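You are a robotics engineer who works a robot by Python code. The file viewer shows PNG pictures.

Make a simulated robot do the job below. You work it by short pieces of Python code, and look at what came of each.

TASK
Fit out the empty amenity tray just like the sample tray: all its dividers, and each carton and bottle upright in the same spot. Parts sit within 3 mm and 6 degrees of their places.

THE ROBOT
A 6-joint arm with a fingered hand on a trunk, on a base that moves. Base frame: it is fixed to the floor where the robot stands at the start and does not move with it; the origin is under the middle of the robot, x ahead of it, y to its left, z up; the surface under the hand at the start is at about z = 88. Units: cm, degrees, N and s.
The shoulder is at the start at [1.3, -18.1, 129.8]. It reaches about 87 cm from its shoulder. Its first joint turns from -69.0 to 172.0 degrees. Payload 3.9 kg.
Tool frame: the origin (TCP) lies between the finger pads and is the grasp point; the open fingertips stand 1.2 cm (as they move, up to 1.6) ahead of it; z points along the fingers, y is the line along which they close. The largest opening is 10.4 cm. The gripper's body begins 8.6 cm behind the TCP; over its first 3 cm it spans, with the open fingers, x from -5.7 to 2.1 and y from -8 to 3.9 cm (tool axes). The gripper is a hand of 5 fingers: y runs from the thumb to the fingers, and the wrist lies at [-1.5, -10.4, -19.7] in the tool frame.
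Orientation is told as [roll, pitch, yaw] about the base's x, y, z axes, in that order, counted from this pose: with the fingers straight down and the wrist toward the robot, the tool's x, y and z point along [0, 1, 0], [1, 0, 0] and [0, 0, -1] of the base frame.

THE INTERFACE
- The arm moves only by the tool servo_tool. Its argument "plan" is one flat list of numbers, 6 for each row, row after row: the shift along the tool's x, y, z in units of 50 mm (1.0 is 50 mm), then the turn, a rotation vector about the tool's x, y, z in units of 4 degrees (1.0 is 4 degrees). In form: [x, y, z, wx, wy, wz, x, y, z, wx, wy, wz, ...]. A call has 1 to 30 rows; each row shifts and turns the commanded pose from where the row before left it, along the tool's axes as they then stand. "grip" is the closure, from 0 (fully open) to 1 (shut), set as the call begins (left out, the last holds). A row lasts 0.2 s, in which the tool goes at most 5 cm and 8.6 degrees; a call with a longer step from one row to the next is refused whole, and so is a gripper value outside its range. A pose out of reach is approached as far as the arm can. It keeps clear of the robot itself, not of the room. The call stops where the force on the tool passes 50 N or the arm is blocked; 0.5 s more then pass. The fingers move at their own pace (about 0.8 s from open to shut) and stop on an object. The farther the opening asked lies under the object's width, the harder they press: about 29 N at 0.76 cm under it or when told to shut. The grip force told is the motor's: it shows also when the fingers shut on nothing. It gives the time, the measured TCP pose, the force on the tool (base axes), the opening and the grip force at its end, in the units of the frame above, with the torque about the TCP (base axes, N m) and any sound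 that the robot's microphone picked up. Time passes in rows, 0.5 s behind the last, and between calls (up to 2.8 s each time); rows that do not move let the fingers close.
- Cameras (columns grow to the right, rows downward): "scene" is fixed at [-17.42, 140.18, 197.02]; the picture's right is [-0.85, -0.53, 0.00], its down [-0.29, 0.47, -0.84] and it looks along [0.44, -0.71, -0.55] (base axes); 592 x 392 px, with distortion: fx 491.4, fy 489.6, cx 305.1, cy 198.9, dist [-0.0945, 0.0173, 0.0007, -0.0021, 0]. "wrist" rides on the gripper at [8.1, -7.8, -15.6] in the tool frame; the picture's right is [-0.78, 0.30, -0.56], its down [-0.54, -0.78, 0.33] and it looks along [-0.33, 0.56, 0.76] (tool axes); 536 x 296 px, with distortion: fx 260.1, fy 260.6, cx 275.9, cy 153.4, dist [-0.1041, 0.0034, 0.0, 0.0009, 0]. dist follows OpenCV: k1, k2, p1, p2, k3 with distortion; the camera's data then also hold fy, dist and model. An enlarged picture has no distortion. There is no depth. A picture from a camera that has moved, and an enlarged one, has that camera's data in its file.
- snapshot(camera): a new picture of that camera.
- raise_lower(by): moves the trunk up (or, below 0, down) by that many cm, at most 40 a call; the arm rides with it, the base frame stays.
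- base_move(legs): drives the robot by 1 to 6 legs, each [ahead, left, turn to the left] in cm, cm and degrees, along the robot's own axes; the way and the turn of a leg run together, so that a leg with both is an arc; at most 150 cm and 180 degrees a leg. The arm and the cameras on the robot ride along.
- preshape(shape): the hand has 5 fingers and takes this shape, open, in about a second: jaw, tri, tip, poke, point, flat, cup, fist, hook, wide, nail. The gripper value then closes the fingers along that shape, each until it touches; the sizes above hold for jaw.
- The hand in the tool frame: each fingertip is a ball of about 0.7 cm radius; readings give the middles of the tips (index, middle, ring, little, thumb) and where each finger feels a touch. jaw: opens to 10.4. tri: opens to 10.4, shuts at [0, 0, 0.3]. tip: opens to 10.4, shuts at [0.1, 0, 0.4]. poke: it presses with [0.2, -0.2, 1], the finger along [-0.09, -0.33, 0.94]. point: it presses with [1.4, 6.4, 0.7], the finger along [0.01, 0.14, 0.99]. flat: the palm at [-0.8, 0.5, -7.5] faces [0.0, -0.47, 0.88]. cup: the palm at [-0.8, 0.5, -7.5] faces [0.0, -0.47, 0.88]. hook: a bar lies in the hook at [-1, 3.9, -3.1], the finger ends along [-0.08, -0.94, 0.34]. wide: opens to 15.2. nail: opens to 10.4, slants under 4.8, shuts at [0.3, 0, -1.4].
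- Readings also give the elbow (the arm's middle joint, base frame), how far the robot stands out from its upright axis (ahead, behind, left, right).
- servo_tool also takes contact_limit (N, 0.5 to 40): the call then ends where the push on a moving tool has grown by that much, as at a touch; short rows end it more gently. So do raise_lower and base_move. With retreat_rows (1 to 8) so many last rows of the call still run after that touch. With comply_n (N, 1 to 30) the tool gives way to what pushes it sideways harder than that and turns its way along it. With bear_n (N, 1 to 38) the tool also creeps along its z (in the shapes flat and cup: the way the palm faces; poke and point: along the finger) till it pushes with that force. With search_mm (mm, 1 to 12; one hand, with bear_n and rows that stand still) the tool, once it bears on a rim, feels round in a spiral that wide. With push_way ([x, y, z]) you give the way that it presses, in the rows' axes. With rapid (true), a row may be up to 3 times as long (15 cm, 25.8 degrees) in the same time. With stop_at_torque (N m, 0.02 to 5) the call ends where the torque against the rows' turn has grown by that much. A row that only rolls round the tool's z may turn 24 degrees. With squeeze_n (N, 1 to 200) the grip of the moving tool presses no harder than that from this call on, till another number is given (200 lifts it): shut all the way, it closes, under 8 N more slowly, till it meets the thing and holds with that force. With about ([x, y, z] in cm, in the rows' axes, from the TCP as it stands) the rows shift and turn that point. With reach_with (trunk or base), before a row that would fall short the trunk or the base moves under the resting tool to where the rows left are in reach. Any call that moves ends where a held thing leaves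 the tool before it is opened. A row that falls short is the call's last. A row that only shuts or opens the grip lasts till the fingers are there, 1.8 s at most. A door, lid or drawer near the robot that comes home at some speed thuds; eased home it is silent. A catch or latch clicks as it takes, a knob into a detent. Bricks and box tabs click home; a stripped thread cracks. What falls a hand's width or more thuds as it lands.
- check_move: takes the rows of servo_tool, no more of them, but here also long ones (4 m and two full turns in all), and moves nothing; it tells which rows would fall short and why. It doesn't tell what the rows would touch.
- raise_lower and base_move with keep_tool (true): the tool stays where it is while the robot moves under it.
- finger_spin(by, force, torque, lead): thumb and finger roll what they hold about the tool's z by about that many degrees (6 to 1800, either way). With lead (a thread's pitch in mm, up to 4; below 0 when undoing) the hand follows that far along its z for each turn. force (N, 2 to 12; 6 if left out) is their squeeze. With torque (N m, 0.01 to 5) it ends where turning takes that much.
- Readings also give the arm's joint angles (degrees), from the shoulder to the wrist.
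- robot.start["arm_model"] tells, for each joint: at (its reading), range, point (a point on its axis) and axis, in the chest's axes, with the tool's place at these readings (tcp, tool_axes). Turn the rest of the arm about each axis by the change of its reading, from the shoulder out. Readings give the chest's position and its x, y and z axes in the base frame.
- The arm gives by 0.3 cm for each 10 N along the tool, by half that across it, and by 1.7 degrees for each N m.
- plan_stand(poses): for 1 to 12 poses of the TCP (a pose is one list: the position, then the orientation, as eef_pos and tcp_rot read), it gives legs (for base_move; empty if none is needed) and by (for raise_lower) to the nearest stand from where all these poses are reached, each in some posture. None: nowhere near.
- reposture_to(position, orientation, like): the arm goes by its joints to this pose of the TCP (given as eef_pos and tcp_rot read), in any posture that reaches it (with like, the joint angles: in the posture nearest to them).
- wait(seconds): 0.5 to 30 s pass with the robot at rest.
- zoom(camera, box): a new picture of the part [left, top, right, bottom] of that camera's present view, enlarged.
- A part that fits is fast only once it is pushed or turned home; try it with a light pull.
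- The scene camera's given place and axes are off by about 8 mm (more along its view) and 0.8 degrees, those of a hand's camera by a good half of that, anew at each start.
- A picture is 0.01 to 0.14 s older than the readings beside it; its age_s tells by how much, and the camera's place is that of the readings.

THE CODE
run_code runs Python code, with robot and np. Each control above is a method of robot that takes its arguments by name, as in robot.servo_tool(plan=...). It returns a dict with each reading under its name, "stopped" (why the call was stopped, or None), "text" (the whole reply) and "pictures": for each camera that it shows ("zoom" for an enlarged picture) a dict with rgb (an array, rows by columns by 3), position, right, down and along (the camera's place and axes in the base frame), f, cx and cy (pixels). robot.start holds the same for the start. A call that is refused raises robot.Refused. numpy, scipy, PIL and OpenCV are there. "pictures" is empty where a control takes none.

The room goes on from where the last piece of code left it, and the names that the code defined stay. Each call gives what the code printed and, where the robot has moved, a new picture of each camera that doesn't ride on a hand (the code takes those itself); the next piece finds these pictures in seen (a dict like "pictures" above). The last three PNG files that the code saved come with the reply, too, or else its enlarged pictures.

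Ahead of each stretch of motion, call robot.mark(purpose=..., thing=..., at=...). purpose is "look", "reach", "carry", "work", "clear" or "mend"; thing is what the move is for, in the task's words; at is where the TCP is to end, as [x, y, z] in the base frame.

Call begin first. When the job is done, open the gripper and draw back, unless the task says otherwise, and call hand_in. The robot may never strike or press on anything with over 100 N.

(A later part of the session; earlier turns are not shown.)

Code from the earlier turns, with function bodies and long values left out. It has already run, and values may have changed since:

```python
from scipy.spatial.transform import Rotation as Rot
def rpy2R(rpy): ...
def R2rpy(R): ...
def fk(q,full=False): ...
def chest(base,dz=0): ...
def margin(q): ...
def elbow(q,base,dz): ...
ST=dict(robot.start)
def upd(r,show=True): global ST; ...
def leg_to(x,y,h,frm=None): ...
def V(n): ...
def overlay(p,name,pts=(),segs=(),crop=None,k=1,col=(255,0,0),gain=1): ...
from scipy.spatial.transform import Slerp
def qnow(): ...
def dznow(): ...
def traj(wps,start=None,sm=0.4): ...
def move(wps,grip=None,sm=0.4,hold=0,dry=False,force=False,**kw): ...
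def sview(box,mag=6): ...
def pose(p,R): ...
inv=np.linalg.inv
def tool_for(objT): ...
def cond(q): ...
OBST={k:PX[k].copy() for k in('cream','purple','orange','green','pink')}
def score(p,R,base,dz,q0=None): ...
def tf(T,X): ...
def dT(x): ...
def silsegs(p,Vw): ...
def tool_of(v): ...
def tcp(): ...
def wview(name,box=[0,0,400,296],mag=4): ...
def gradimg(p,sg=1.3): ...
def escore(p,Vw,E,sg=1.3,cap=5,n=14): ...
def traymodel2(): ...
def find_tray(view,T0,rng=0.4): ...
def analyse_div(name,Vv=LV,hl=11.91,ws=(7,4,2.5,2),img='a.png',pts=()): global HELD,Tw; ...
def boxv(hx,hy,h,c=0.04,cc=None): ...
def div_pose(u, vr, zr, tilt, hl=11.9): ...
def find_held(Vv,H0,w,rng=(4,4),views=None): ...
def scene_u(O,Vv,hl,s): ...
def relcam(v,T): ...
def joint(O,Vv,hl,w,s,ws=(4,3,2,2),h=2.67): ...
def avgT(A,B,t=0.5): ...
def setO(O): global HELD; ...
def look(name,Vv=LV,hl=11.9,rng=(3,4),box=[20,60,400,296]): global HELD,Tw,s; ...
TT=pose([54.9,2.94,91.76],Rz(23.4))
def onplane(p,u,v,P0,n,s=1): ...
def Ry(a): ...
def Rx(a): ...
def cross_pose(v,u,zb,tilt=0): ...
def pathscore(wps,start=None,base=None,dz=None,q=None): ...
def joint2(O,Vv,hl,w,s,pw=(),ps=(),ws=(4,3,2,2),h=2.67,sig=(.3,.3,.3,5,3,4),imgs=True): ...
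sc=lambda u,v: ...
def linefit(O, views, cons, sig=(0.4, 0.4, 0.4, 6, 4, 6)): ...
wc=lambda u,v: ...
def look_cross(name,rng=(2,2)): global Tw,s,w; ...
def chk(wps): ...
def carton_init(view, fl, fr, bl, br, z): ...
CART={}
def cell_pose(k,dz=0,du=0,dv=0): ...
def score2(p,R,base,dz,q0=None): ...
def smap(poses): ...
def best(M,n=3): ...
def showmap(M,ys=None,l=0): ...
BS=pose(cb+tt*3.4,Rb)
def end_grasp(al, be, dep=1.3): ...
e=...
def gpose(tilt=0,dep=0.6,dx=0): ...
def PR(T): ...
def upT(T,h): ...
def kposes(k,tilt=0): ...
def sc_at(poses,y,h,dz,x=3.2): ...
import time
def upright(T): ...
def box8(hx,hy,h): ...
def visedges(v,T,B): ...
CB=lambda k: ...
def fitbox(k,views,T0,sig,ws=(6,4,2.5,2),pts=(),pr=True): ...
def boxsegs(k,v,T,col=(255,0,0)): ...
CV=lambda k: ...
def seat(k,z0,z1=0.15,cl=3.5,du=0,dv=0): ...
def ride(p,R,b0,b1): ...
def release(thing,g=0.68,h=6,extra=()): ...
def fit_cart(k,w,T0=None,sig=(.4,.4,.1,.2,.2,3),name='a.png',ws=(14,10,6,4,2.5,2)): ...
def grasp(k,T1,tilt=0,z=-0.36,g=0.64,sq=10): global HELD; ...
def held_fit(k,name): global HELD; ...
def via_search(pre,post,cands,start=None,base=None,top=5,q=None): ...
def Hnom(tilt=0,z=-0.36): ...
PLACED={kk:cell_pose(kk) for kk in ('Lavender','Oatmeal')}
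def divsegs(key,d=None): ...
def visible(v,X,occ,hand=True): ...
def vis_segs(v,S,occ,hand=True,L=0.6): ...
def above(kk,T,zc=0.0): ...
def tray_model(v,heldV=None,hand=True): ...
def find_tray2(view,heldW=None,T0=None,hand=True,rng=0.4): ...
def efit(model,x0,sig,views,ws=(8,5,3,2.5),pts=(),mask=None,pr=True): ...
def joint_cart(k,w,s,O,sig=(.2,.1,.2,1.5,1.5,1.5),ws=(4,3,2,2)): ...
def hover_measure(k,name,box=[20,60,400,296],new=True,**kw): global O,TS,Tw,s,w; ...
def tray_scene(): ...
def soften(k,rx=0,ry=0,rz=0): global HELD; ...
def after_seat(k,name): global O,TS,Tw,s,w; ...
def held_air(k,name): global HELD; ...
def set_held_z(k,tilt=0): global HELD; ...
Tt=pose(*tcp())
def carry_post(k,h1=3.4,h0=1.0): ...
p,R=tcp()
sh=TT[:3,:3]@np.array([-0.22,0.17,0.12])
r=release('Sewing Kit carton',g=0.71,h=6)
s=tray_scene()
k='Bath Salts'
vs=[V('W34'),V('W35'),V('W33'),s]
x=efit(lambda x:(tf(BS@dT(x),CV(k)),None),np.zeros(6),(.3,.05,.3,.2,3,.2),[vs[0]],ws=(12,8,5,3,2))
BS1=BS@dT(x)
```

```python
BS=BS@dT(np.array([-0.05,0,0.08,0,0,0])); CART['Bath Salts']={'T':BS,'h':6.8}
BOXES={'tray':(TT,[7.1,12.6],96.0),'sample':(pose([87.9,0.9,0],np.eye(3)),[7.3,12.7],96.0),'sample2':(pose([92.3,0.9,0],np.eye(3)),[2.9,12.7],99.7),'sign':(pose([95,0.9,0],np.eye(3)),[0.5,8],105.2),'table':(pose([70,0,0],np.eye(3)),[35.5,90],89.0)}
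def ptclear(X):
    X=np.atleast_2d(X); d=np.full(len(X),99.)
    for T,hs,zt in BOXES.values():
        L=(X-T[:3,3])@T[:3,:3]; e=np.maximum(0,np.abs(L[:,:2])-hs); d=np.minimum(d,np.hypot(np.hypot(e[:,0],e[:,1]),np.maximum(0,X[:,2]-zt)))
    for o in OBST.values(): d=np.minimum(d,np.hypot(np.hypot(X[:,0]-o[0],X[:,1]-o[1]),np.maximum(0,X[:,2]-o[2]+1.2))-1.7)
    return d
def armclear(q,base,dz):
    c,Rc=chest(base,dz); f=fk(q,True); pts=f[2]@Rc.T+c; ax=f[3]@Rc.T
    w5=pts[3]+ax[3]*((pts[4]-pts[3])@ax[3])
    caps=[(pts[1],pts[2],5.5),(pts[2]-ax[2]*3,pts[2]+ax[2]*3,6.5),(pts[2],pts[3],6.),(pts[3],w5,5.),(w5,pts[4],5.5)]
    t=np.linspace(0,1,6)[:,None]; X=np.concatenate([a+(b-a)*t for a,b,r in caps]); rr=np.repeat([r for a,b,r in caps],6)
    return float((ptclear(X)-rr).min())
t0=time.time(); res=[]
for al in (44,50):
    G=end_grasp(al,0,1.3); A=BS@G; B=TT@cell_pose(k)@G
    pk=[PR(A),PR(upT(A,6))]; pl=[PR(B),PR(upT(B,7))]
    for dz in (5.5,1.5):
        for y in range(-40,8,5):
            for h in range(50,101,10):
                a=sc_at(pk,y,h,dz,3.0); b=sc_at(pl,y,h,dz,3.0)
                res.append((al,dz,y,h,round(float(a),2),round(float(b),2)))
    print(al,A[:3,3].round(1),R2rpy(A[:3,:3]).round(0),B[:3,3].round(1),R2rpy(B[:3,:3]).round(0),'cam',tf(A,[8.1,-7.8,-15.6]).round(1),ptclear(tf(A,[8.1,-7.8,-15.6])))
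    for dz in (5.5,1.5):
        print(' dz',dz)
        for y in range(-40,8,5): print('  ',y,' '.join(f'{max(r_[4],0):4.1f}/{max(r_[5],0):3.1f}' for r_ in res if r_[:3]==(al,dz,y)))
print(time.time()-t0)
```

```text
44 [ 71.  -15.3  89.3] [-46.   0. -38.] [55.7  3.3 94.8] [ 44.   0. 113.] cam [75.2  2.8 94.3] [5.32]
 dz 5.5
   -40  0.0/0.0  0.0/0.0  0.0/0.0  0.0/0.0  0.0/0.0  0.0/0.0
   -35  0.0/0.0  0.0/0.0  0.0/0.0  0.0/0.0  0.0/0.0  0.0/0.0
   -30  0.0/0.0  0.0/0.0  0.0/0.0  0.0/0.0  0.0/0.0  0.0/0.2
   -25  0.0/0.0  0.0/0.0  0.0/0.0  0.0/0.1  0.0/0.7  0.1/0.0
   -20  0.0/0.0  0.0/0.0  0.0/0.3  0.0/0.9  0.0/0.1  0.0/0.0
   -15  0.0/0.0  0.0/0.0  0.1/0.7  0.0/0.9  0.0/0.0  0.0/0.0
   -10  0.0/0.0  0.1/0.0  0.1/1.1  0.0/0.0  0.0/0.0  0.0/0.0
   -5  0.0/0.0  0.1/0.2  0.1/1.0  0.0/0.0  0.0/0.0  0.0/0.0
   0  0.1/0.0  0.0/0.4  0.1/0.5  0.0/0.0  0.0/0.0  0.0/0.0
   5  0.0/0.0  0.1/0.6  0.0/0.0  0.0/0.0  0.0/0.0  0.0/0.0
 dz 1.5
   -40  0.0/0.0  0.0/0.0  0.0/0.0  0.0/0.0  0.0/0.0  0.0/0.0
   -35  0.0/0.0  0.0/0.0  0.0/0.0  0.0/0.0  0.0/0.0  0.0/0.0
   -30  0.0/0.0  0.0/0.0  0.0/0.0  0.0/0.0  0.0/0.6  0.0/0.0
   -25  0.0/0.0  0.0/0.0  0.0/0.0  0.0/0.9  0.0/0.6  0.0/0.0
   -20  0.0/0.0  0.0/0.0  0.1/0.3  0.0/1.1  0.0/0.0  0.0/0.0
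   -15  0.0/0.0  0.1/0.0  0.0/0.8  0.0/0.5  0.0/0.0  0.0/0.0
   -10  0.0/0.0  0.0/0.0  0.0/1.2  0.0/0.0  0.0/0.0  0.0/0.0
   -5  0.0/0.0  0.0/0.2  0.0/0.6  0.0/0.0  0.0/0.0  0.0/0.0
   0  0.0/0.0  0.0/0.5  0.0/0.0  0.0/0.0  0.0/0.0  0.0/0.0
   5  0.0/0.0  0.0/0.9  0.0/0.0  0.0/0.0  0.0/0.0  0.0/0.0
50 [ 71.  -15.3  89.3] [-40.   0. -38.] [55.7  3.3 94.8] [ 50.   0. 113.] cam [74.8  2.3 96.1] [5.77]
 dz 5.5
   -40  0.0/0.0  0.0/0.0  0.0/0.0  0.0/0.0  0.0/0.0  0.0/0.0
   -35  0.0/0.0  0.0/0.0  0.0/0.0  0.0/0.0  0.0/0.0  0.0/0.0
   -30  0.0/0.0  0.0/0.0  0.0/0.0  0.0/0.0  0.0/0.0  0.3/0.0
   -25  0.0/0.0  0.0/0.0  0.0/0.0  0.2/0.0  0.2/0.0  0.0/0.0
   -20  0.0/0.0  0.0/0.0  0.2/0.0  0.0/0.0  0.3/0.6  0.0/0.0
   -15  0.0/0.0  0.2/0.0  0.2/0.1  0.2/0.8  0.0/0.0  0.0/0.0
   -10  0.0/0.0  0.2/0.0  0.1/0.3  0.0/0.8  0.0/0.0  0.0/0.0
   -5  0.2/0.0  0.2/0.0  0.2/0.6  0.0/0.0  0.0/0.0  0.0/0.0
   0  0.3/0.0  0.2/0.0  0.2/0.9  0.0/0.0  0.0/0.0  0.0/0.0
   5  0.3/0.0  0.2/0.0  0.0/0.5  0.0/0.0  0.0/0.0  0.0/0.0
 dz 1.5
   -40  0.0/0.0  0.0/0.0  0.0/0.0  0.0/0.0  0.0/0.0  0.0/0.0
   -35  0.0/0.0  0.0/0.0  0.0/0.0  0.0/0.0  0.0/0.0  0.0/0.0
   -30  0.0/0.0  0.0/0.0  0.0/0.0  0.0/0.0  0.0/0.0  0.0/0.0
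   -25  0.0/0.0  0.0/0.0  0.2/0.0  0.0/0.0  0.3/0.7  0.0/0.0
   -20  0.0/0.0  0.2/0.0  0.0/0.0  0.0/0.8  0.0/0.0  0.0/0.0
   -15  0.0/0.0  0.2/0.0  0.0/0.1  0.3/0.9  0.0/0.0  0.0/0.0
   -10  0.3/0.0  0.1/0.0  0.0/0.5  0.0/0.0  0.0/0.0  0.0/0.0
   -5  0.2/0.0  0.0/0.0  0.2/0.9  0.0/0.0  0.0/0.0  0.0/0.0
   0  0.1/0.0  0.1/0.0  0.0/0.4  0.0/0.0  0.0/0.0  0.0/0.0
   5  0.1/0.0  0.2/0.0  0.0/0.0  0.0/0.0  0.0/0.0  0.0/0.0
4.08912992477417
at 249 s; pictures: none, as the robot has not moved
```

```python
def armpts(q,base,dz):
    c,Rc=chest(base,dz); f=fk(q,True); pts=f[2]@Rc.T+c; ax=f[3]@Rc.T; w5=pts[3]+ax[3]*((pts[4]-pts[3])@ax[3]); return pts,w5
for al in (44,50,56):
  G=end_grasp(al,0,1.3); A=BS@G
  for y,h,dz in [(-10,70,5.5),(-15,80,5.5),(-20,90,5.5),(-15,80,1.5),(-30,100,5.5),(-42,65,1.5),(-42,90,1.5)]:
    out=[]
    for T in (A,upT(A,6)):
        s_,q=score2(*PR(T),[3,y,h],dz); pts,w5=armpts(q,[3,y,h],dz)
        out.append((round(s_,2),q.round(0).tolist(),round(margin(q)),round(cond(q),1),round(armclear(q,[3,y,h],dz),1)))
        if T is A: e=(pts[2].round(0).tolist(),w5.round(0).tolist(),pts[4].round(0).tolist())
    print(al,(y,h,dz),str(out).replace('np.float64',''),e)
```

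```text
44 (-10, 70, 5.5) [(0.1, [19.0, 40.0, 40.0, -7.0, -101.0, 64.0], 14, (4.2), 0.3), ((0.15), [12.0, 46.0, 57.0, 1.0, -114.0, 63.0], 1, (5.2), 5.3)] ([44.0, -12.0, 112.0], [67.0, 4.0, 100.0], [71.0, 2.0, 104.0])
44 (-15, 80, 5.5) [(0.05, [10.0, 46.0, 43.0, 7.0, -105.0, 70.0], 10, (3.7), 0.2), ((-0.08), [-1.0, 55.0, 62.0, 21.0, -116.0, 75.0], -1, (3.9), 5.5)] ([46.0, -14.0, 113.0], [67.0, 4.0, 100.0], [71.0, 2.0, 104.0])
44 (-20, 90, 5.5) [(0.04, [0.0, 52.0, 44.0, 22.0, -105.0, 77.0], 10, (3.0), 0.1), ((0.36), [-18.0, 66.0, 65.0, 46.0, -111.0, 87.0], 4, (2.7), 6.1)] ([47.0, -16.0, 115.0], [66.0, 3.0, 101.0], [71.0, 2.0, 104.0])
44 (-15, 80, 1.5) [(0.04, [2.0, 52.0, 57.0, 16.0, -113.0, 73.0], 2, (4.1), 0.1), ((-0.47), [-9.0, 63.0, 71.0, 33.0, -120.0, 80.0], -5, (3.0), 5.7)] ([47.0, -18.0, 111.0], [66.0, 3.0, 100.0], [71.0, 2.0, 104.0])
44 (-30, 100, 5.5) [(-9, [24.0, 50.0, 8.0, 8.0, -93.0, 69.0], 6, (0.7), -0.7), ((0.34), [-4.0, 61.0, 45.0, 36.0, -112.0, 80.0], 3, (2.1), 5.7)] ([44.0, -10.0, 117.0], [65.0, 3.0, 100.0], [69.0, 1.0, 104.0])
44 (-42, 65, 1.5) [(-9, [66.0, 13.0, 0.0, -29.0, -96.0, 72.0], -2, (0.8), 5.0), (-9, [69.0, 14.0, 3.0, -33.0, -101.0, 70.0], 1, (0.3), 8.8)] ([40.0, -24.0, 121.0], [57.0, -3.0, 107.0], [62.0, -6.0, 110.0])
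44 (-42, 90, 1.5) [(-9, [45.0, 37.0, 17.0, -13.0, -104.0, 65.0], 11, (1.2), 0.9), (-9, [47.0, 41.0, 21.0, -16.0, -109.0, 66.0], 6, (1.9), 6.3)] ([41.0, -20.0, 115.0], [59.0, 1.0, 102.0], [64.0, -1.0, 106.0])
50 (-10, 70, 5.5) [(0.18, [11.0, 43.0, 53.0, 1.0, -104.0, 70.0], 11, (5.2), 0.6), ((0.13), [4.0, 50.0, 67.0, 11.0, -114.0, 71.0], 1, (5.1), 6.2)] ([44.0, -16.0, 112.0], [66.0, 3.0, 101.0], [70.0, 0.0, 105.0])
50 (-15, 80, 5.5) [(0.23, [-1.0, 50.0, 57.0, 18.0, -106.0, 79.0], 9, (4.4), 0.7), ((0.27), [-12.0, 62.0, 73.0, 35.0, -112.0, 87.0], 3, (3.4), 6.9)] ([47.0, -19.0, 114.0], [65.0, 2.0, 102.0], [70.0, 0.0, 105.0])
50 (-20, 90, 5.5) [(0.35, [-13.0, 58.0, 58.0, 36.0, -104.0, 88.0], 11, (3.6), 1.1), ((0.27), [-60.0, 95.0, 77.0, 88.0, -81.0, 106.0], 6, (1.1), 8.3)] ([49.0, -20.0, 118.0], [65.0, 1.0, 102.0], [70.0, 0.0, 105.0])
50 (-15, 80, 1.5) [(0.28, [-8.0, 58.0, 68.0, 28.0, -111.0, 84.0], 4, (3.9), 0.8), ((0.27), [-29.0, 79.0, 82.0, 59.0, -107.0, 98.0], 8, (1.1), 7.7)] ([49.0, -21.0, 113.0], [65.0, 2.0, 102.0], [70.0, 0.0, 105.0])
50 (-30, 100, 5.5) [(0.27, [1.0, 55.0, 37.0, 30.0, -101.0, 83.0], 14, (2.0), 0.8), ((-1.89), [-85.0, 109.0, 61.0, 121.0, -70.0, 96.0], -19, (2.0), 7.5)] ([47.0, -18.0, 117.0], [65.0, 2.0, 102.0], [70.0, 0.0, 105.0])
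50 (-42, 65, 1.5) [(-9, [66.0, 14.0, 0.0, -29.0, -93.0, 76.0], -2, (0.8), 5.0), (-9, [69.0, 15.0, 3.0, -33.0, -98.0, 73.0], 1, (0.2), 9.0)] ([40.0, -24.0, 121.0], [57.0, -4.0, 106.0], [62.0, -6.0, 110.0])
50 (-42, 90, 1.5) [(-9, [44.0, 38.0, 19.0, -12.0, -102.0, 70.0], 13, (1.4), 1.4), (-9, [61.0, 40.0, 0.0, -22.0, -98.0, 70.0], -2, (0.9), 6.5)] ([42.0, -21.0, 115.0], [60.0, 0.0, 103.0], [65.0, -2.0, 107.0])
56 (-10, 70, 5.5) [(0.44, [3.0, 47.0, 63.0, 10.0, -103.0, 77.0], 12, (5.6), 1.3), ((0.35), [-4.0, 56.0, 76.0, 22.0, -111.0, 82.0], 4, (4.4), 7.5)] ([44.0, -19.0, 113.0], [64.0, 1.0, 103.0], [69.0, -1.0, 107.0])
56 (-15, 80, 5.5) [(0.64, [-11.0, 55.0, 67.0, 28.0, -103.0, 89.0], 12, (4.5), 1.9), ((0.45), [-29.0, 75.0, 82.0, 54.0, -101.0, 102.0], 14, (1.8), 8.8)] ([48.0, -22.0, 116.0], [64.0, 0.0, 103.0], [69.0, -1.0, 107.0])
56 (-20, 90, 5.5) [((0.85), [-27.0, 65.0, 70.0, 49.0, -97.0, 101.0], 18, (3.4), 2.7), (-9, [-41.0, 80.0, 81.0, 69.0, -95.0, 111.0], 20, (1.4), 7.0)] ([51.0, -22.0, 121.0], [63.0, -1.0, 104.0], [69.0, -1.0, 107.0])
56 (-15, 80, 1.5) [((0.79), [-21.0, 66.0, 78.0, 42.0, -105.0, 97.0], 10, (3.1), 2.4), (-9, [-31.0, 80.0, 88.0, 62.0, -105.0, 108.0], 10, (1.0), 7.3)] ([50.0, -24.0, 118.0], [63.0, -0.0, 104.0], [69.0, -1.0, 107.0])
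56 (-30, 100, 5.5) [((0.75), [-18.0, 62.0, 56.0, 47.0, -99.0, 97.0], 16, (3.0), 2.4), (-9, [-52.0, 87.0, 70.0, 85.0, -85.0, 108.0], 14, (0.4), 8.7)] ([50.0, -22.0, 120.0], [63.0, -0.0, 104.0], [69.0, -1.0, 107.0])
56 (-42, 65, 1.5) [(-9, [66.0, 14.0, 1.0, -30.0, -91.0, 79.0], -1, (0.7), 4.9), (-9, [69.0, 15.0, 3.0, -33.0, -95.0, 77.0], 1, (0.2), 9.3)] ([40.0, -24.0, 121.0], [58.0, -4.0, 106.0], [62.0, -6.0, 110.0])
56 (-42, 90, 1.5) [(-9, [43.0, 40.0, 20.0, -9.0, -100.0, 75.0], 15, (1.5), 2.1), (-9, [64.0, 42.0, -4.0, -23.0, -93.0, 76.0], -6, (1.4), 7.5)] ([42.0, -21.0, 115.0], [61.0, -0.0, 104.0], [66.0, -2.0, 107.0])
at 249 s; pictures: none, as the robot has not moved
```

```python
BOXES['tray']=(TT,[7.1,12.6],91.9); BOXES['rows']=(TT@pose([-3.55,0,0],np.eye(3)),[2.45,11.5],94.6)
def slerpT(T0,T1,t):
    return pose(T0[:3,3]*(1-t)+T1[:3,3]*t,Slerp([0,1],Rot.from_matrix([T0[:3,:3],T1[:3,:3]]))(t).as_matrix())
def sc3(S): return round(float(min(S[0]/10,S[1]/4,S[2]/3)),2)
t0=time.time(); res=[]
for al in (44,50,56):
    G=end_grasp(al,0,1.4); A=BS@G; B=TT@cell_pose(k)@G
    pk=[PR(A),PR(upT(A,2.5))]; pl=[PR(B),PR(upT(B,5))]
    for dz in (5.5,2):
        for y in range(-24,3,3):
            for h in range(62,93,4):
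                a=sc_at(pk,y,h,dz,3.0); b=sc_at(pl,y,h,dz,3.0) if a>0.3 else -9
                res.append((round(float(min(a,b)),2),al,dz,y,h,round(float(a),2),round(float(b),2)))
res.sort(reverse=True)
for al in (44,50,56): print([r_ for r_ in res if r_[1]==al][:5])
print(time.time()-t0, np.degrees(Rot.from_matrix(A[:3,:3].T@B[:3,:3]).magnitude()))
```

```text
[(1.04, 44, 5.5, 0, 66, 1.04, 1.13), (0.95, 44, 5.5, -3, 66, 0.95, 1.06), (0.85, 44, 5.5, -3, 70, 0.85, 1.02), (0.85, 44, 5.5, -6, 66, 0.93, 0.85), (0.85, 44, 5.5, -12, 70, 0.85, 0.94)]
[(1.0, 50, 5.5, -6, 74, 1.0, 1.0), (0.9, 50, 5.5, -9, 78, 0.9, 1.0), (0.85, 50, 5.5, 0, 70, 0.94, 0.85), (0.82, 50, 5.5, -3, 74, 0.82, 0.97), (0.82, 50, 5.5, -12, 82, 0.82, 0.94)]
[(0.21, 56, 5.5, -9, 78, 0.55, 0.21), (0.18, 56, 2, -18, 82, 0.62, 0.18), (0.17, 56, 2, -9, 74, 0.46, 0.17), (0.11, 56, 2, -15, 78, 0.67, 0.11), (0.07, 56, 2, -21, 86, 0.49, 0.07)]
4.340444564819336 159.85685476479696
at 249 s; pictures: none, as the robot has not moved
```

```python
al=46; G=end_grasp(al,0,1.4); A=upT(BS@G,0.2); B=TT@cell_pose(k)@G
for dz in (5.5,3.5,1.3):
    rr=sorted([(round(float(min(sc_at([PR(A),PR(upT(A,2.5))],y,h,dz,3.0),sc_at([PR(B),PR(upT(B,5))],y,h,dz,3.0))),2),y,h) for y in range(-15,4,3) for h in range(62,82,3)],reverse=True); print(dz,rr[:6])
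HANDP=np.array([[8.1,-7.8,-15.6],[0.3,4.5,0.3],[0,-4.5,0.2],[1,6,-4],[0,-6,-4],[-5,3,-7],[-5,-3,-9],[1.5,2,-9],[1.5,-6,-9],[-1.5,-6,-14]]); HANDR=np.array([2.6,.7,.7,1.1,1.3,1,1.5,1.5,1.5,4])
def handclear(out,obj=None,skip=0):
    d=99
    for p_,R_ in out[skip:]:
        T=pose(p_,R_); d=min(d,(ptclear(tf(T,HANDP))-HANDR).min())
        if obj is not None: d=min(d,ptclear(tf(T,obj)).min())
    return float(d)
b1=[3.0,-4,70]; dz=5.5
qA=score2(*PR(A),b1,dz)[1]; print(qA.round(0),score2(*PR(B),b1,dz)[1].round(0))
objP=tf(inv(G),box8(3.5,1,6.8))
rng=np.random.default_rng(0)
def mkpath(x):
    W_=[(A[:3,3]+[0,0,2.5],rpy2R([-(90-al)+5,0,-38]),10,30)]
    for j in range(2): W_.append((x[6*j:6*j+3].copy(),rpy2R(x[6*j+3:6*j+6]),18,40))
    return W_+[PR(upT(B,2.68+4))+(18,40),PR(upT(B,2.68+1.3))+(7,)]
def evalp(x):
    W_=mkpath(x); S,n=pathscore(W_,PR(A),b1,dz,qA)
    if S[0]<-50: return -5+n/30,S,n,0
    out=traj(W_,PR(A))[1]; hc=handclear(out[:-3],objP,4)
    return min(S[0]/10,S[1]/4,S[2]/3,hc/2,1.0)-0.012*n,S,n,hc
x=np.array([69,-12,98,-15,0,0, 62,-3,102,20,0,65.]); best_=evalp(x); print(best_); t0=time.time()
while time.time()-t0<40:
    x1=x+rng.normal(size=12)*np.array([1.5,1.5,1,6,6,8]*2)*rng.choice([.3,1,2])*(rng.random(12)<0.5); e=evalp(x1)
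    if e[0]>best_[0]: x,best_=x1,e
print(x.round(1),best_); XB=x.copy()
```

```text
5.5 [(1.04, 0, 68), (0.96, 3, 65), (0.89, 3, 68), (0.89, -3, 71), (0.85, -3, 68), (0.83, 0, 71)]
3.5 [(0.98, 3, 65), (0.82, 0, 68), (0.73, 0, 65), (0.68, -3, 71), (0.65, 3, 62), (0.64, 3, 68)]
1.3 [(0.77, 3, 65), (0.67, 0, 68), (0.63, 3, 62), (0.59, -3, 71), (0.52, -6, 74), (0.47, -9, 77)]
[   1.   48.   56.    9. -103.   69.] [   3.   61.   60.  114. -102.  -53.]
(-4.866666666666666, array([-99.,   0.,   0.]), 4, 0)
[  58.9   -7.1   97.4  -46.9 -131.6   32.3   65.5   -9.   100.6  -32.3  -49.4  131.6] (-3.666666666666667, array([-99. ,   0. ,  -5.5]), 40, 0)
at 249 s; pictures: none, as the robot has not moved
```

```python
def fkw(q,base,dz):
    c,Rc=chest(base,dz); f=fk(q); return Rc@f[0]+c,Rc@f[1]
b1=[3.0,-1,68.5]; qA=score2(*PR(A),b1,dz)[1]; qB=score2(*PR(upT(B,4)),b1,dz)[1]
for t in np.linspace(0,1,9):
    q=qA*(1-t)+qB*t; p_,R_=fkw(q,b1,dz); print(q.round(0),p_.round(1),R2rpy(R_).round(0),round(cond(q),1))
```

```text
[  -2.   49.   58.   11. -101.   69.] [ 70.9 -15.3  89.5] [-44.   0. -38.] 4.9
[  -2.   52.   59.   25. -101.   54.] [ 68.6 -14.3  88.7] [-48.  20. -33.] 4.4
[  -3.   54.   60.   39. -101.   39.] [ 66.4 -12.7  88.5] [-46.  39. -24.] 4.1
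[  -4.   57.   61.   54. -100.   24.] [ 64.3 -10.7  89. ] [-34.  56.  -5.] 4.0
[  -4.   60.   63.   68. -100.    8.] [62.4 -8.4 90. ] [-0. 64. 35.] 3.9
[  -5.   62.   64.   83. -100.   -7.] [60.6 -5.9 91.5] [35. 57. 76.] 4.0
[ -5.  65.  65.  97. -99. -22.] [58.9 -3.1 93.4] [48. 39. 96.] 4.2
[ -6.  67.  66. 112. -99. -37.] [57.3 -0.  95.7] [ 49.  20. 107.] 4.4
[ -7.  70.  68. 126. -99. -53.] [55.7  3.3 98.7] [ 46.   0. 113.] 4.5
at 249 s; pictures: none, as the robot has not moved
```

```python
def qpath(qs,base,dz,n=30):
    q0,q1,q2,q3=qs; t=np.linspace(0,1,n+1)[1:,None]; Q=(1-t)**3*q0+3*t*(1-t)**2*q1+3*t*t*(1-t)*q2+t**3*q3
    return Q,[fkw(q,base,dz) for q in Q]
def opt_swing(TA_,TB_,base,dz,obj,qa,qb,tmax=20,x0=None,skip=2):
    def ev(x):
        qs=(qa,qa*2/3+qb/3+x[:6],qa/3+qb*2/3+x[6:],qb); Q,out=qpath(qs,base,dz,20)
        m=min(margin(q) for q in Q); c=min(cond(q) for q in Q[::2]); ac=min(armclear(q,base,dz) for q in Q[::3]); hc=handclear(out,obj,skip); h0=handclear(out[:skip],obj)
        P_=np.array([TA_[:3,3]]+[o[0] for o in out]); L=np.linalg.norm(np.diff(P_,axis=0),axis=1).sum()
        Rs=[TA_[:3,:3]]+[o[1] for o in out]; ang=sum(np.degrees(Rot.from_matrix(a.T@b).magnitude()) for a,b in zip(Rs,Rs[1:]))
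        return min(m/9,c/3.5,ac/3,hc/2.5,h0/1.2,1.0)-0.004*L-0.001*ang,np.round([m,c,ac,hc,h0,L,ang],1),qs
    x=np.array([25,0,0,0,0,0, 20,0,0,0,0,0.]) if x0 is None else x0; b=ev(x); t0=time.time()
    while time.time()-t0<tmax:
        x1=x+rng.normal(size=12)*rng.choice([1,3,8])*(rng.random(12)<0.4); e=ev(x1)
        if e[0]>b[0]: x,b=x1,e
    print(x.round(0),round(b[0],2),b[1]); return x,b[2]
dz=5.5; A2=upT(A,2); B2=upT(B,2.68+3.6)
qa=score2(*PR(A2),b1,dz)[1]; qb=score2(*PR(B2),b1,dz)[1]
XB,qs=opt_swing(A2,B2,b1,dz,objP,qa,qb,25)
Q,out=qpath(qs,b1,dz,10)
for q,(p_,R_) in zip(Q,out): print(q.round(0),p_.round(1),R2rpy(R_).round(0),'carton low',tf(pose(p_,R_),objP)[:,2].min().round(1))
ST.pop('_T',None); p,R=tcp(); b0=ST['robot x, y, heading']
for M in [(np.array([67,-18,98.]),rpy2R([-35,0,-10])),(np.array([68,-18,97.]),rpy2R([-35,0,-20])),(np.array([68,-20,97.]),rpy2R([-36,0,-28]))]:
    S,n=pathscore([M]); q=qnow()
    for o in traj([M])[1]: q=score(*o,b0,dznow(),q)[1]
    K=[]
    for t in np.linspace(0,1,12):
        b=np.array(b0)*(1-t)+np.array(b1)*t; s_,q=score(*M,b,dznow(),q); K.append(s_+(np.hypot(*(elbow(q,b,dznow())[:2]-b[:2])),))
    q=score(*M,b1,5.5,q)[1]
    print(S,handclear(traj([M])[1]),np.array(K).min(0).round(1),q.round(0),pathscore([PR(upT(A,3.5)),PR(A)],M,b1,5.5,q))
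```

```text
[ 23.   1.  -1.  -0. -17. -14.  14.   3.  -9.  -3.  -5.   3.] 0.15 [  4.6   3.3   8.6   1.1   1.5  27.2 169.1]
[   0.   55.   63.   27. -108.   55.] [ 69.7 -11.6  93.2] [-47.  19. -34.] carton low 90.9
[   4.   58.   63.   38. -110.   41.] [68.7 -8.8 95. ] [-46.  36. -26.] carton low 91.9
[   6.   60.   63.   50. -110.   28.] [67.7 -6.8 96.5] [-37.  51. -11.] carton low 92.7
[   7.   63.   63.   61. -110.   16.] [66.8 -5.3 97.8] [-17.  60.  14.] carton low 92.9
[   6.   65.   63.   73. -109.    5.] [65.8 -4.1 98.6] [11. 61. 48.] carton low 93.0
[   4.   68.   63.   84. -107.   -6.] [64.6 -2.9 99.2] [32. 54. 74.] carton low 93.0
[   2.   70.   64.   96. -104.  -17.] [63.2 -1.6 99.7] [42. 42. 90.] carton low 93.1
[  -2.   72.   65.  108. -101.  -28.] [ 61.3  -0.2 100. ] [ 46.  29. 100.] carton low 93.4
[ -6.  74.  67. 120. -99. -40.] [ 58.8   1.5 100.4] [ 47.  15. 107.] carton low 94.1
[-11.  75.  71. 132. -96. -53.] [ 55.7   3.3 101. ] [ 46.   0. 113.] carton low 95.4
[13.   6.2 10.3] 3.510606276270031 [-99.   0.   0.  36.] [-53.  76. 113.  36. -99. 106.] (array([-99,   0,   0]), 1)
[13.   2.3  9.6] 3.1000544344782694 [-99.    0.    0.   37.6] [-59.  90. 109.  56. -88. 116.] (array([-99,   0,   0]), 1)
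[-99.   0.   0.] 3.1137785260495745 [-99.    0.    0.   38.5] [-64.  96. 100.  63. -79. 116.] (array([-99,   0,   0]), 1)
at 249 s; pictures: none, as the robot has not moved
```

```python
for bb in ([3.0,2,66],[3.0,-1,67],[1.5,-1,68.5],[0.5,-3,69],[0.5,0,66]):
    qa=score2(*PR(A2),bb,5.5)[1]; qb=score2(*PR(B2),bb,5.5)[1]
    print(bb,[round(float(score2(*PR(T),bb,5.5)[0]),2) for T in (A,upT(A,3.5),B,B2)],end=' ')
    x_,qs_=opt_swing(A2,B2,bb,5.5,objP,qa,qb,9,x0=XB)
```

```text
[3.0, 2, 66] [1.23, 1.03, 1.06, 1.01] [ 19.   0.   3.  -1. -17. -24.  14.   3.  -9.  -1.  -7.  10.] 0.15 [  4.5   3.4   8.3   1.1   1.4  26.7 170. ]
[3.0, -1, 67] [1.25, 0.81, 1.03, 1.12] [ 11.   3.  -0.  -1.  -6. -13.  13.   6. -12.   4.  -9.  -1.] 0.15 [  7.6   3.3   8.    1.1   1.3  27.  168. ]
[1.5, -1, 68.5] [1.1, 1.09, 0.78, 1.06] [ 13.   4.  16.   7. -17. -26.  13.   3.  -9.  -0.  -6.   1.] 0.15 [  4.2   3.5   8.7   1.1   1.5  26.7 168.7]
[0.5, -3, 69] [0.96, 1.1, 0.42, 0.85] [ 23.   2.  -4.   1. -16. -15.  12.   4.  -7.  -3.  -5.  -1.] 0.15 [  3.9   2.8   8.7   1.1   1.5  26.9 169. ]
[0.5, 0, 66] [0.98, 1.13, 0.2, 0.58] [ 20.   0.  -4.  -6. -11. -19.  13.   7. -14.  -3.  -5.  -0.] 0.15 [  4.6   2.5   8.3   1.1   1.4  26.8 168.4]
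at 249 s; pictures: none, as the robot has not moved
```

```python
def clears(out,obj=None):
    d=[]
    for p_,R_ in out:
        T=pose(p_,R_); x=(ptclear(tf(T,HANDP))-HANDR).min()
        d.append(min(x,ptclear(tf(T,obj)).min()) if obj is not None else x)
    return np.array(d)
def opt_swing(TA_,base,dz,obj,qa,qb,tmax=20,x0=None,need=None):
    need=np.minimum(2.6,np.minimum(0.9+0.3*np.arange(20),0.7+0.6*np.arange(20)[::-1])) if need is None else need
    def ev(x):
        qs=(qa,qa*2/3+qb/3+x[:6],qa/3+qb*2/3+x[6:],qb); Q,out=qpath(qs,base,dz,20)
        m=min(margin(q) for q in Q); c=min(cond(q) for q in Q[::2]); ac=min(armclear(q,base,dz) for q in Q[::4]); cl=clears(out,obj)
        P_=np.array([TA_[:3,3]]+[o[0] for o in out]); L=np.linalg.norm(np.diff(P_,axis=0),axis=1).sum()
        Rs=[TA_[:3,:3]]+[o[1] for o in out]; ang=sum(np.degrees(Rot.from_matrix(a.T@b).magnitude()) for a,b in zip(Rs,Rs[1:]))
        return min(m/8,1)+min(c/3.2,1)+min(ac/3,1)+min((cl/need).min(),1)*2-0.01*L-0.002*ang,np.round([m,c,ac,L,ang],1),qs,cl
    x=x0.copy(); b=ev(x); t0=time.time()
    while time.time()-t0<tmax:
        x1=x+rng.normal(size=12)*rng.choice([1,3,8])*(rng.random(12)<0.4); e=ev(x1)
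        if e[0]>b[0]: x,b=x1,e
    print(x.round(0),round(b[0],2),b[1],b[3].round(1)); return x,b[2]
b1=[3.0,-1,67]; qa=score2(*PR(A2),b1,5.5)[1]; qb=score2(*PR(B2),b1,5.5)[1]
XB,qs=opt_swing(A2,b1,5.5,objP,qa,qb,15,x0=np.array([11,3,0,-1,-6,-13,13,6,-12,4,-9,-1.]))
ST.pop('_T',None); p,R=tcp(); b0=ST['robot x, y, heading']; dz0=dznow()
def evM(x,dzk):
    M=(x[:3],rpy2R(x[3:])); out=traj([M])[1]; q=qnow(); S=[]
    for o in out[::2]+out[-1:]:
        s_,q=score(*o,b0,dz0,q); S.append(s_)
        if s_[0]<-50: return -9,None
    for t in np.linspace(0,1,8):
        b=np.array(b0)*(1-t)+np.array(b1)*t; s_,q=score(*M,b,dzk,q); S.append(s_)
        if s_[0]<-50: return -5+t,None
    wp=[PR(upT(A,3.5))]; o2=traj(wp,M)[1]
    for o in o2[::2]+o2[-1:]:
        s_,q=score(*o,b1,5.5,q); S.append(s_)
        if s_[0]<-50: return -3,None
    S=np.array(S).min(0); hc=min(handclear(out),handclear(o2)); return min(S[0]/8,S[1]/3.5,S[2]/3,hc/2,1)-0.012*(len(out)+len(o2)),(S.round(1),round(hc,1),len(out),len(o2))
t0=time.time(); cand=[]
while time.time()-t0<14:
    x=np.array([rng.uniform(55,74),rng.uniform(-18,4),rng.uniform(95,102),rng.uniform(-55,-15),rng.uniform(-20,20),rng.uniform(-30,40)]); cand.append((evM(x,dz0),x))
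cand.sort(key=lambda c:-c[0][0]); (bs,bi),xM=cand[0]
while time.time()-t0<26:
    x=xM+rng.normal(size=6)*[1.5,1.5,1,4,4,5]*rng.choice([.4,1]); e=evM(x,dz0)
    if e[0]>bs: (bs,bi),xM=e,x
print(len(cand),bs,bi,xM.round(1))
```

```text
[  9.  11.   5.  17.  -4. -25.  18.   6.  -8.   5. -10.  -4.] 4.38 [  8.    3.3   8.8  28.7 166.6] [1.4 1.6 1.9 2.4 3.  3.7 3.8 3.7 3.4 2.6 2.7 2.9 3.1 3.3 3.4 3.5 3.5 3.4 2.3 1.1]
535 0.714317165696303 (array([7.7, 3.5, 3.2]), 2.0, 7, 14) [ 63.    3.3  98.7 -52.5 -17.5  46.2]
at 249 s; pictures: none, as the robot has not moved
```

```python
for x in ([*p,*R2rpy(R)],[58,-2,99.5,-40,-10,24],[62,-4,99,-45,-15,24],[64,-6,98,-45,-15,15],[66,-8,97,-48,-15,10],[66,-8,97,-50,-25,20],[65,-4,97,-52,-22,30]):
    x=np.array(x,float); M=(x[:3],rpy2R(x[3:])); q=qnow()
    for o in traj([M])[1]: s0,q=score(*o,b0,dz0,q)
    for t in np.linspace(0,1,8):
        b=np.array(b0)*(1-t)+np.array(b1)*t; s_,q=score(*M,b,dz0,q)
    print(x,str(evM(x,dz0)).replace('np.float64',''),np.round(s0,1),np.round(s_,1),q.round(0),elbow(q,b1,dz0).round(0))
```

```text
[ 52.88   2.44 100.18 -32.4   -1.1   24.  ] ((0.024723424265640365), (array([1.5, 0.9, 4.9]), 0.9, 3, 11)) [12.3  6.  15. ] [ 1.5  1.3 13. ] [ -28.   48.  141.   -6. -113.   54.] [ 40. -24. 110.]
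[ 58.   -2.   99.5 -40.  -10.   24. ] ((-4.0), None) [16.3  7.  10.5] [-99   0   0] [ -42.   58.  134.  -13. -107.   66.] [ 42. -26. 116.]
[ 62.  -4.  99. -45. -15.  24.] ((-4.0), None) [20.   6.2  6.8] [-99   0   0] [ -47.   65.  127.  -14. -104.   75.] [ 44. -26. 120.]
[ 64.  -6.  98. -45. -15.  15.] ((-4.0), None) [18.5  3.5  4.8] [-99   0   0] [ -44.   67.  122.   -6. -107.   80.] [ 45. -25. 120.]
[ 66.  -8.  97. -48. -15.  10.] (-9, None) [-99   0   0] [-99   0   0] [ -44.   69.  116.   -1. -106.   82.] [ 46. -25. 121.]
[ 66.  -8.  97. -50. -25.  20.] (-0.2320183537062395, (array([8. , 1.5, 0. ]), -0.0, 7, 11)) [23.8  4.4  1.1] [13.8  1.5  3.1] [ -51.   66.  115.  -19. -101.   87.] [ 45. -27. 121.]
[ 65.  -4.  97. -52. -22.  30.] (-0.283535886151542, (array([8. , 3.4, 1.1]), -0.1, 6, 12)) [22.5  4.2  2.1] [21.7  3.4  3. ] [-44.  57. 115. -30. -93.  70.] [ 41. -27. 116.]
at 249 s; pictures: none, as the robot has not moved
```

```python
for dz in (5.5,3.5):
  print('dz',dz)
  for y in (-24,-21,-18,-15,-12):
    row=[]
    for h in (74,78,82,86,90):
        bb=[3.0,y,h]; v_=[float(score2(*PR(T),bb,dz)[0]) for T in (A,upT(A,3),B,B2)]; row.append(f'{max(0,min(v_[:2])):.1f}/{max(0,min(v_[2:])):.1f}')
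    print(y,row)
for bb in ([3,-21,86],[3,-18,82],[3,-15,78],[3,-22,72]):
    q=qnow(); K=[]
    for t in np.linspace(0,1,8):
        b=np.array(b0)*(1-t)+np.array(bb)*t; s_,q=score(p,R,b,dz0,q); K.append(s_)
    q=score(p,R,bb,5.5,q)[1]
    print(bb,np.array(K).min(0).round(1),q.round(0),elbow(q,bb,5.5).round(0),pathscore([(np.array([66,-10,98.5]),rpy2R([-38,0,-18])),PR(upT(A,3))],(p,R),bb,5.5,q))
```

```text
dz 5.5
-24 ['0.0/0.0', '0.0/0.0', '0.0/0.1', '0.5/0.5', '0.4/0.6']
-21 ['0.0/0.0', '0.5/0.5', '0.5/0.7', '0.3/0.8', '0.5/0.8']
-18 ['0.7/0.7', '0.5/0.9', '0.3/0.9', '0.4/0.8', '0.7/0.1']
-15 ['0.5/0.9', '0.4/1.0', '0.4/0.9', '0.0/0.6', '0.6/0.0']
-12 ['0.4/1.1', '0.4/1.0', '0.7/0.7', '0.6/0.0', '0.0/0.0']
dz 3.5
-24 ['0.0/0.0', '0.4/0.4', '0.3/0.6', '0.1/0.8', '0.1/0.8']
-21 ['0.6/0.5', '0.3/0.8', '0.1/0.9', '0.0/0.9', '0.0/0.6']
-18 ['0.3/0.7', '0.1/1.0', '0.0/1.0', '0.3/0.6', '0.5/0.0']
-15 ['0.1/1.0', '0.0/1.1', '0.2/0.7', '0.0/0.0', '0.0/0.0']
-12 ['0.1/1.2', '0.2/0.9', '0.7/0.0', '0.0/0.0', '0.0/0.0']
[3, -21, 86] [-7.4  4.7  5.1] [  -7.   33.  116.  -17. -116.   47.] [ 39. -23. 107.] (array([-5.8,  0.7,  7.1]), 11)
[3, -18, 82] [-5.7  5.2  4.9] [  -7.   29.  118.  -21. -114.   42.] [ 37. -22. 106.] (array([-5.7,  1.9,  7. ]), 11)
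[3, -15, 78] [-3.6  5.7  4.9] [  -8.   25.  120.  -25. -111.   37.] [ 35. -21. 105.] (array([-5.1,  2.6,  6.9]), 11)
[3, -22, 72] [8.6 6.  5.8] [  12.    7.  101.  -42. -101.   23.] [ 27. -18. 104.] (array([-1.9,  2. ,  6.8]), 11)
at 249 s; pictures: none, as the robot has not moved
```

```python
def ev2(x):
    bb=[3.0,x[6],x[7]]; M=(x[:3],rpy2R(x[3:6])); q=qnow(); S=[]
    for t in (0.5,1):
        b=np.array(b0)*(1-t)+np.array(bb)*t; s_,q=score(p,R,b,dz0,q); S.append(s_)
    out=traj([M])[1]
    for o in out[::2]+out[-1:]:
        s_,q=score(*o,bb,dz0,q); S.append(s_)
        if s_[0]<-50: return -9,None
    for t in (0,.33,.66,1):
        b=np.array(bb)*(1-t)+np.array(b1)*t; s_,q=score(*M,b,5.5,q); S.append(s_)
        if s_[0]<-50: return -5+t,None
    o2=traj([PR(upT(A,2.5))],M)[1]
    for o in o2[::2]+o2[-1:]:
        s_,q=score(*o,b1,5.5,q); S.append(s_)
        if s_[0]<-50: return -3,None
    S=np.array(S).min(0); hc=min(handclear(out),handclear(o2)); return min(S[0]/7,S[1]/3,S[2]/3,hc/1.8,1)-0.015*(len(out)+len(o2)),(S.round(1),round(hc,1),len(out),len(o2))
t0=time.time(); cand=[]
while time.time()-t0<10:
    x=np.array([rng.uniform(66,74),rng.uniform(-18,-8),rng.uniform(92,97),rng.uniform(-48,-30),rng.uniform(-10,10),rng.uniform(-40,-10),rng.uniform(-28,-12),rng.uniform(62,76)]); cand.append((ev2(x),x))
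cand.sort(key=lambda c:-c[0][0]); (bs,bi),x2=cand[0]
while time.time()-t0<28:
    x=x2+rng.normal(size=8)*[1,1,.7,3,3,4,2,2]*rng.choice([.4,1]); e=ev2(x)
    if e[0]>bs: (bs,bi),x2=e,x
print(len(cand),bs,bi,x2.round(1))
```

```text
203 0.8049999999999999 (array([7.8, 4.9, 6. ]), 1.9, 8, 5) [ 69.8  -8.7  95.6 -36.5  -8.8 -19.5 -24.7  65. ]
at 249 s; pictures: none, as the robot has not moved
```

```python
robot.mark(purpose="reach",thing="Bath Salts carton",at=list(map(float,A[:3,3])))
r=upd(robot.base_move(legs=[leg_to(3.0,-24.7,65)],keep_tool=True))
r=upd(robot.preshape(shape='tip')); print(r['fingertips'])
M=(x2[:3].copy(),rpy2R(x2[3:6])); c=chk([M]); print(c,pathscore([M]),handclear(traj([M])[1])); assert c.startswith('every')
r=move([M])
```

```text
stop None t 252.9 p [52.97, 2.24, 100.25] rot [-32.7, -0.9, 24.1] F [0.4, -0.1, 0.5] M [-0.01, -0.01, -0.01] gap 3.02 gf 0.0
   q [24.3, -5.1, 0.0, 92.8, -52.6, -97.7, 15.0] base [3.6, -25.03, 65.1] trunk [-41.6, 4.1] {}
stop None t 253.8 p [52.92, 2.26, 100.27] rot [-32.7, -1.2, 24.0] F [-0.3, -0.2, 0.4] M [0.01, 0.02, 0.0] gap 10.19 gf 0.1
   q [24.4, -5.1, 0.0, 92.6, -52.7, -97.7, 15.0] base [3.6, -25.04, 65.1] trunk [-41.6, 4.1] {}
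[[-0.06, 5.68, 0.28], [-0.94, -0.34, -4.33], [-2.46, -0.71, -5.47], [-3.57, -0.9, -6.2], [0.05, -5.91, 0.2]]
every row is in reach (array([10.2,  7.5,  6. ]), 8) 2.1430828682520255
rows 8 min margin 10 at 4, max dq 9, lowest elbow [ 25.3  -15.98 102.48] end q [  39.   19.   48.  -41. -103.   56.]
stop None t 256.1 p [69.58, -8.77, 95.61] rot [-36.4, -8.6, -19.6] F [0.1, -0.7, 0.2] M [0.0, 0.0, -0.01] gap 10.4 gf 0.1
   q [39.4, 18.8, 0.0, 48.8, -41.4, -103.7, 55.6] base [3.6, -25.05, 65.1] trunk [-41.6, 4.1] {}
   err [-0.21 -0.08 -0.01] [ 0.13  0.18 -0.12]
at 256 s; pictures: scene
```

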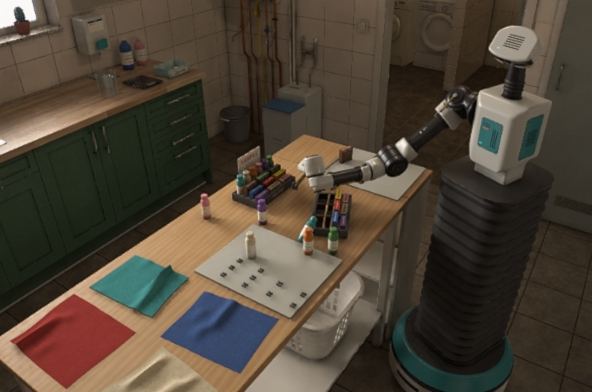

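```python
r=upd(robot.raise_lower(by=3.8,keep_tool=True))
r=upd(robot.base_move(legs=[leg_to(2.6,-1,67)],keep_tool=True)); b1=ST['robot x, y, heading']; print(dznow())
wp=[PR(upT(A,2.5))+(14,)]; c=chk(wp); print(c,pathscore(wp),handclear(traj(wp)[1])); assert c.startswith('every')
r=move(wp,grip=0.03); print(r['fingertips'])
wview('W58',[60,20,440,296]); w=V('W58')
x=efit(lambda x:(tf(BS@dT(x),CV(k)),None),np.zeros(6),(.3,.1,.3,.3,2,.3),[w],ws=(14,10,6,4,2.5,2)); print(x.round(2),(ST['_T'][:3,3]-ST['eef_pos']).round(2)); T1=BS@dT(x)
overlay(w,'a.png',segs=silsegs(w,tf(T1,CV(k))),gain=1.4,k=0.8)
```

```text
stop None t 257.5 p [69.7, -8.52, 95.65] rot [-36.3, -8.8, -19.6] F [0.0, 0.1, -0.4] M [0.01, 0.02, -0.01] gap 10.4 gf 0.0
   q [39.9, 17.6, 0.0, 40.8, -41.4, -98.7, 60.9] base [3.6, -25.04, 65.1] trunk [-45.4, 0.3] {}
stop None t 262.9 p [69.62, -8.47, 95.5] rot [-36.5, -8.8, -19.2] F [-0.2, -0.3, -0.1] M [0.04, 0.02, 0.02] gap 10.4 gf 0.0
   q [-15.3, 54.6, 0.0, 90.9, 5.7, -106.9, 76.4] base [1.8, -1.41, 67.3] trunk [-45.3, 0.4] {}
5.3
every row is in reach (array([9.4, 4.8, 6.3]), 5) 1.8916024888623213
rows 5 min margin 9 at 1, max dq 10, lowest elbow [ 43.8  -13.55 114.16] end q [   2.   50.   57.    9. -104.   66.]
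stop None t 265.1 p [70.77, -15.11, 92.17] rot [-43.9, -0.1, -37.8] F [0.2, -0.5, 0.1] M [0.0, -0.01, 0.0] gap 9.81 gf 0.0
   q [-1.2, 51.7, 0.0, 62.7, 11.3, -106.2, 68.4] base [1.81, -1.42, 67.3] trunk [-45.3, 0.4] {}
   err [-0.17  0.23  0.15] [ 0.02 -0.14  0.16]
[[0.04, 5.64, 0.29], [-0.98, -0.4, -4.69], [-2.47, -0.76, -5.47], [-3.69, -0.77, -6.17], [0.01, -5.82, 0.25]]
fit [(120, 0.12, 0.97)] []
[-0.08  0.05 -0.07  0.43  0.32  0.05] [ 0.08 -0.08 -0.01]
at 265 s; pictures: scene, a.png
```

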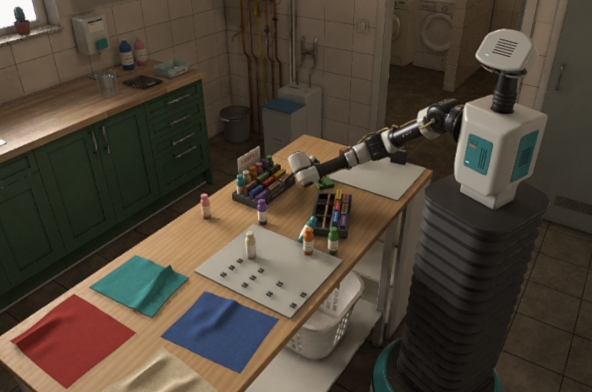

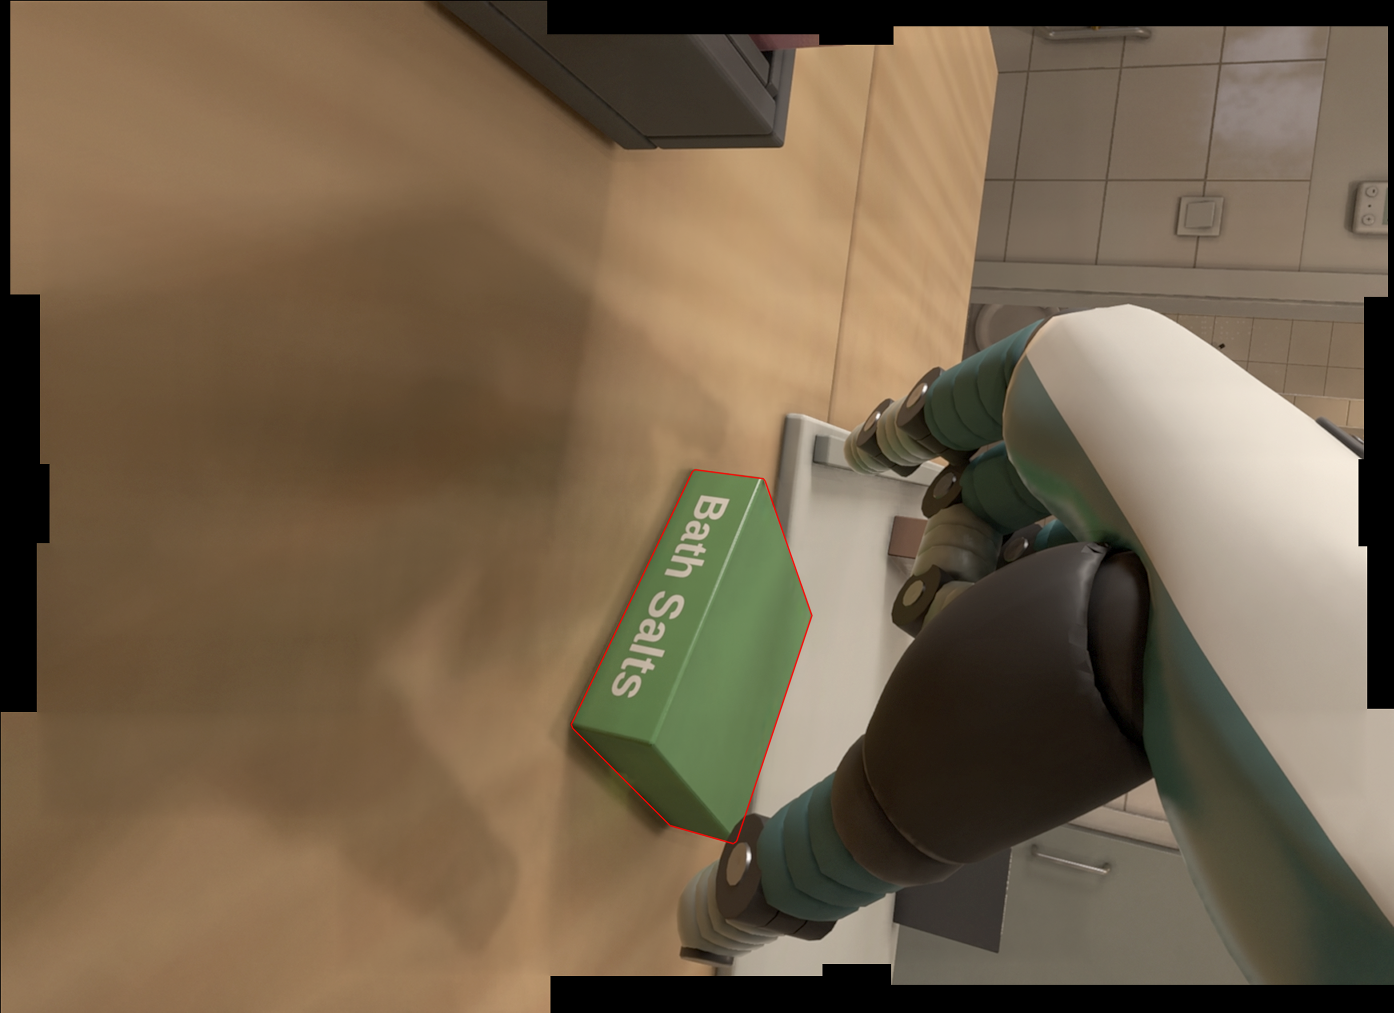

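```python
T1f=BS@dT(np.array([x[0],x[1],x[2],0,x[4],0])); G=end_grasp(al,0,1.4)@pose([0,0.09,0.03],np.eye(3)); A=upT(T1f@G,0.12); print(A[:3,3])
r=move([PR(A)+(4,)],grip=0.1,contact_limit=4); print(r['touch'],r['fingertips'])
ST.pop('_T',None); Tt=pose(*tcp()); print('tips',tf(Tt,np.array(r['fingertips'])[[0,4]]).round(2))
s=sview([290,150,389,216]); overlay(s,'b.png',gain=1.5,k=2)
wview('W59',[100,60,400,296]); w=V('W59'); overlay(w,'a.png',gain=1.4,k=0.9)
```

```text
[ 70.98 -15.31  89.47]
rows 6 min margin 11 at 0, max dq 5, lowest elbow [ 43.19 -11.55 112.95] end q [  6.  47.  50.   4. -99.  65.]
stop None t 267.0 p [70.89, -15.26, 89.42] rot [-43.9, -0.1, -37.8] F [0.8, 1.2, 0.2] M [0.01, 0.01, 0.02] gap 9.36 gf 0.0
   q [3.0, 47.8, 0.0, 55.0, 6.0, -101.4, 66.9] base [1.81, -1.42, 67.3] trunk [-45.3, 0.4] {}
   err [-0.09  0.05 -0.05] [ 0.02 -0.14 -0.16]
Traceback (most recent call last):
  File "code147", line 2, in <module>
    r=move([PR(A)+(4,)],grip=0.1,contact_limit=4); print(r['touch'],r['fingertips'])
                                                         ~^^^^^^^^^
KeyError: 'touch'
at 267 s; pictures: scene
```

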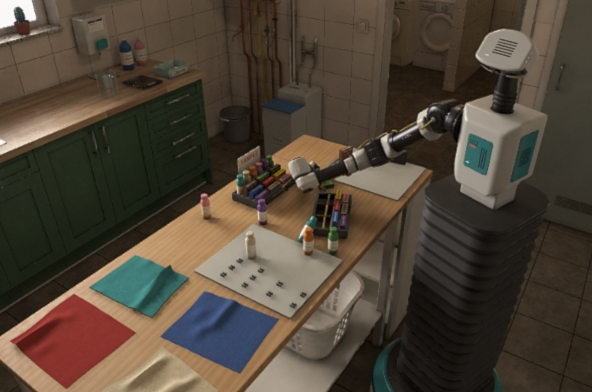

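```python
ST.pop('_T',None); Tt=pose(*tcp()); tips=tf(Tt,np.array(ST['fingertips'])[[0,4]]); print('tips',tips.round(2),tf(inv(T1f),tips).round(2))
assert np.abs(tf(inv(T1f),tips)[:,1]).max()<0.4
r=upd(robot.servo_tool(plan=[0]*12,grip=1.0,squeeze_n=12)); print(r.get('touch'),r['fingertips'])
wview('W59',[100,60,400,296]); w=V('W59'); Tt=pose(*tcp()); H0=inv(Tt)@T1f
x=efit(lambda x:(tf(Tt@H0@dT(x),CV(k)),None),np.zeros(6),(.2,.15,.2,2,2,2),[w],ws=(14,10,6,4,2.5,2)); print(x.round(2)); HELD=H0@dT(x)
overlay(w,'a.png',segs=silsegs(w,tf(Tt@HELD,CV(k))),gain=1.4,k=1)
```

```text
tips [[ 74.99 -18.77  89.15]
 [ 66.48 -12.1   89.21]] [[ 5.38 -0.    1.49]
 [-5.43  0.06  1.42]]
stop None t 269.1 p [70.91, -15.25, 89.41] rot [-43.9, -0.1, -37.8] F [1.0, 0.4, 0.1] M [0.05, 0.01, 0.0] gap 6.52 gf 12.2
   q [3.0, 47.8, 0.0, 55.0, 6.0, -101.4, 66.9] base [1.81, -1.42, 67.3] trunk [-45.3, 0.4] {'touch': [[0.01, 3.49, 0.45], None, None, None, [0.0, -3.56, 0.33]]}
[[0.01, 3.49, 0.45], None, None, None, [0.0, -3.56, 0.33]] [[0.04, 3.78, 0.34], [-0.88, -0.25, -5.52], [-2.52, -0.65, -6.34], [-3.6, -0.68, -6.83], [-0.08, -4.02, 0.34]]
fit [(97, 0.08, 0.94)] []
[ 0.2  -0.03 -0.05  0.05 -0.67  0.05]
at 269 s; pictures: scene, a.png
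```

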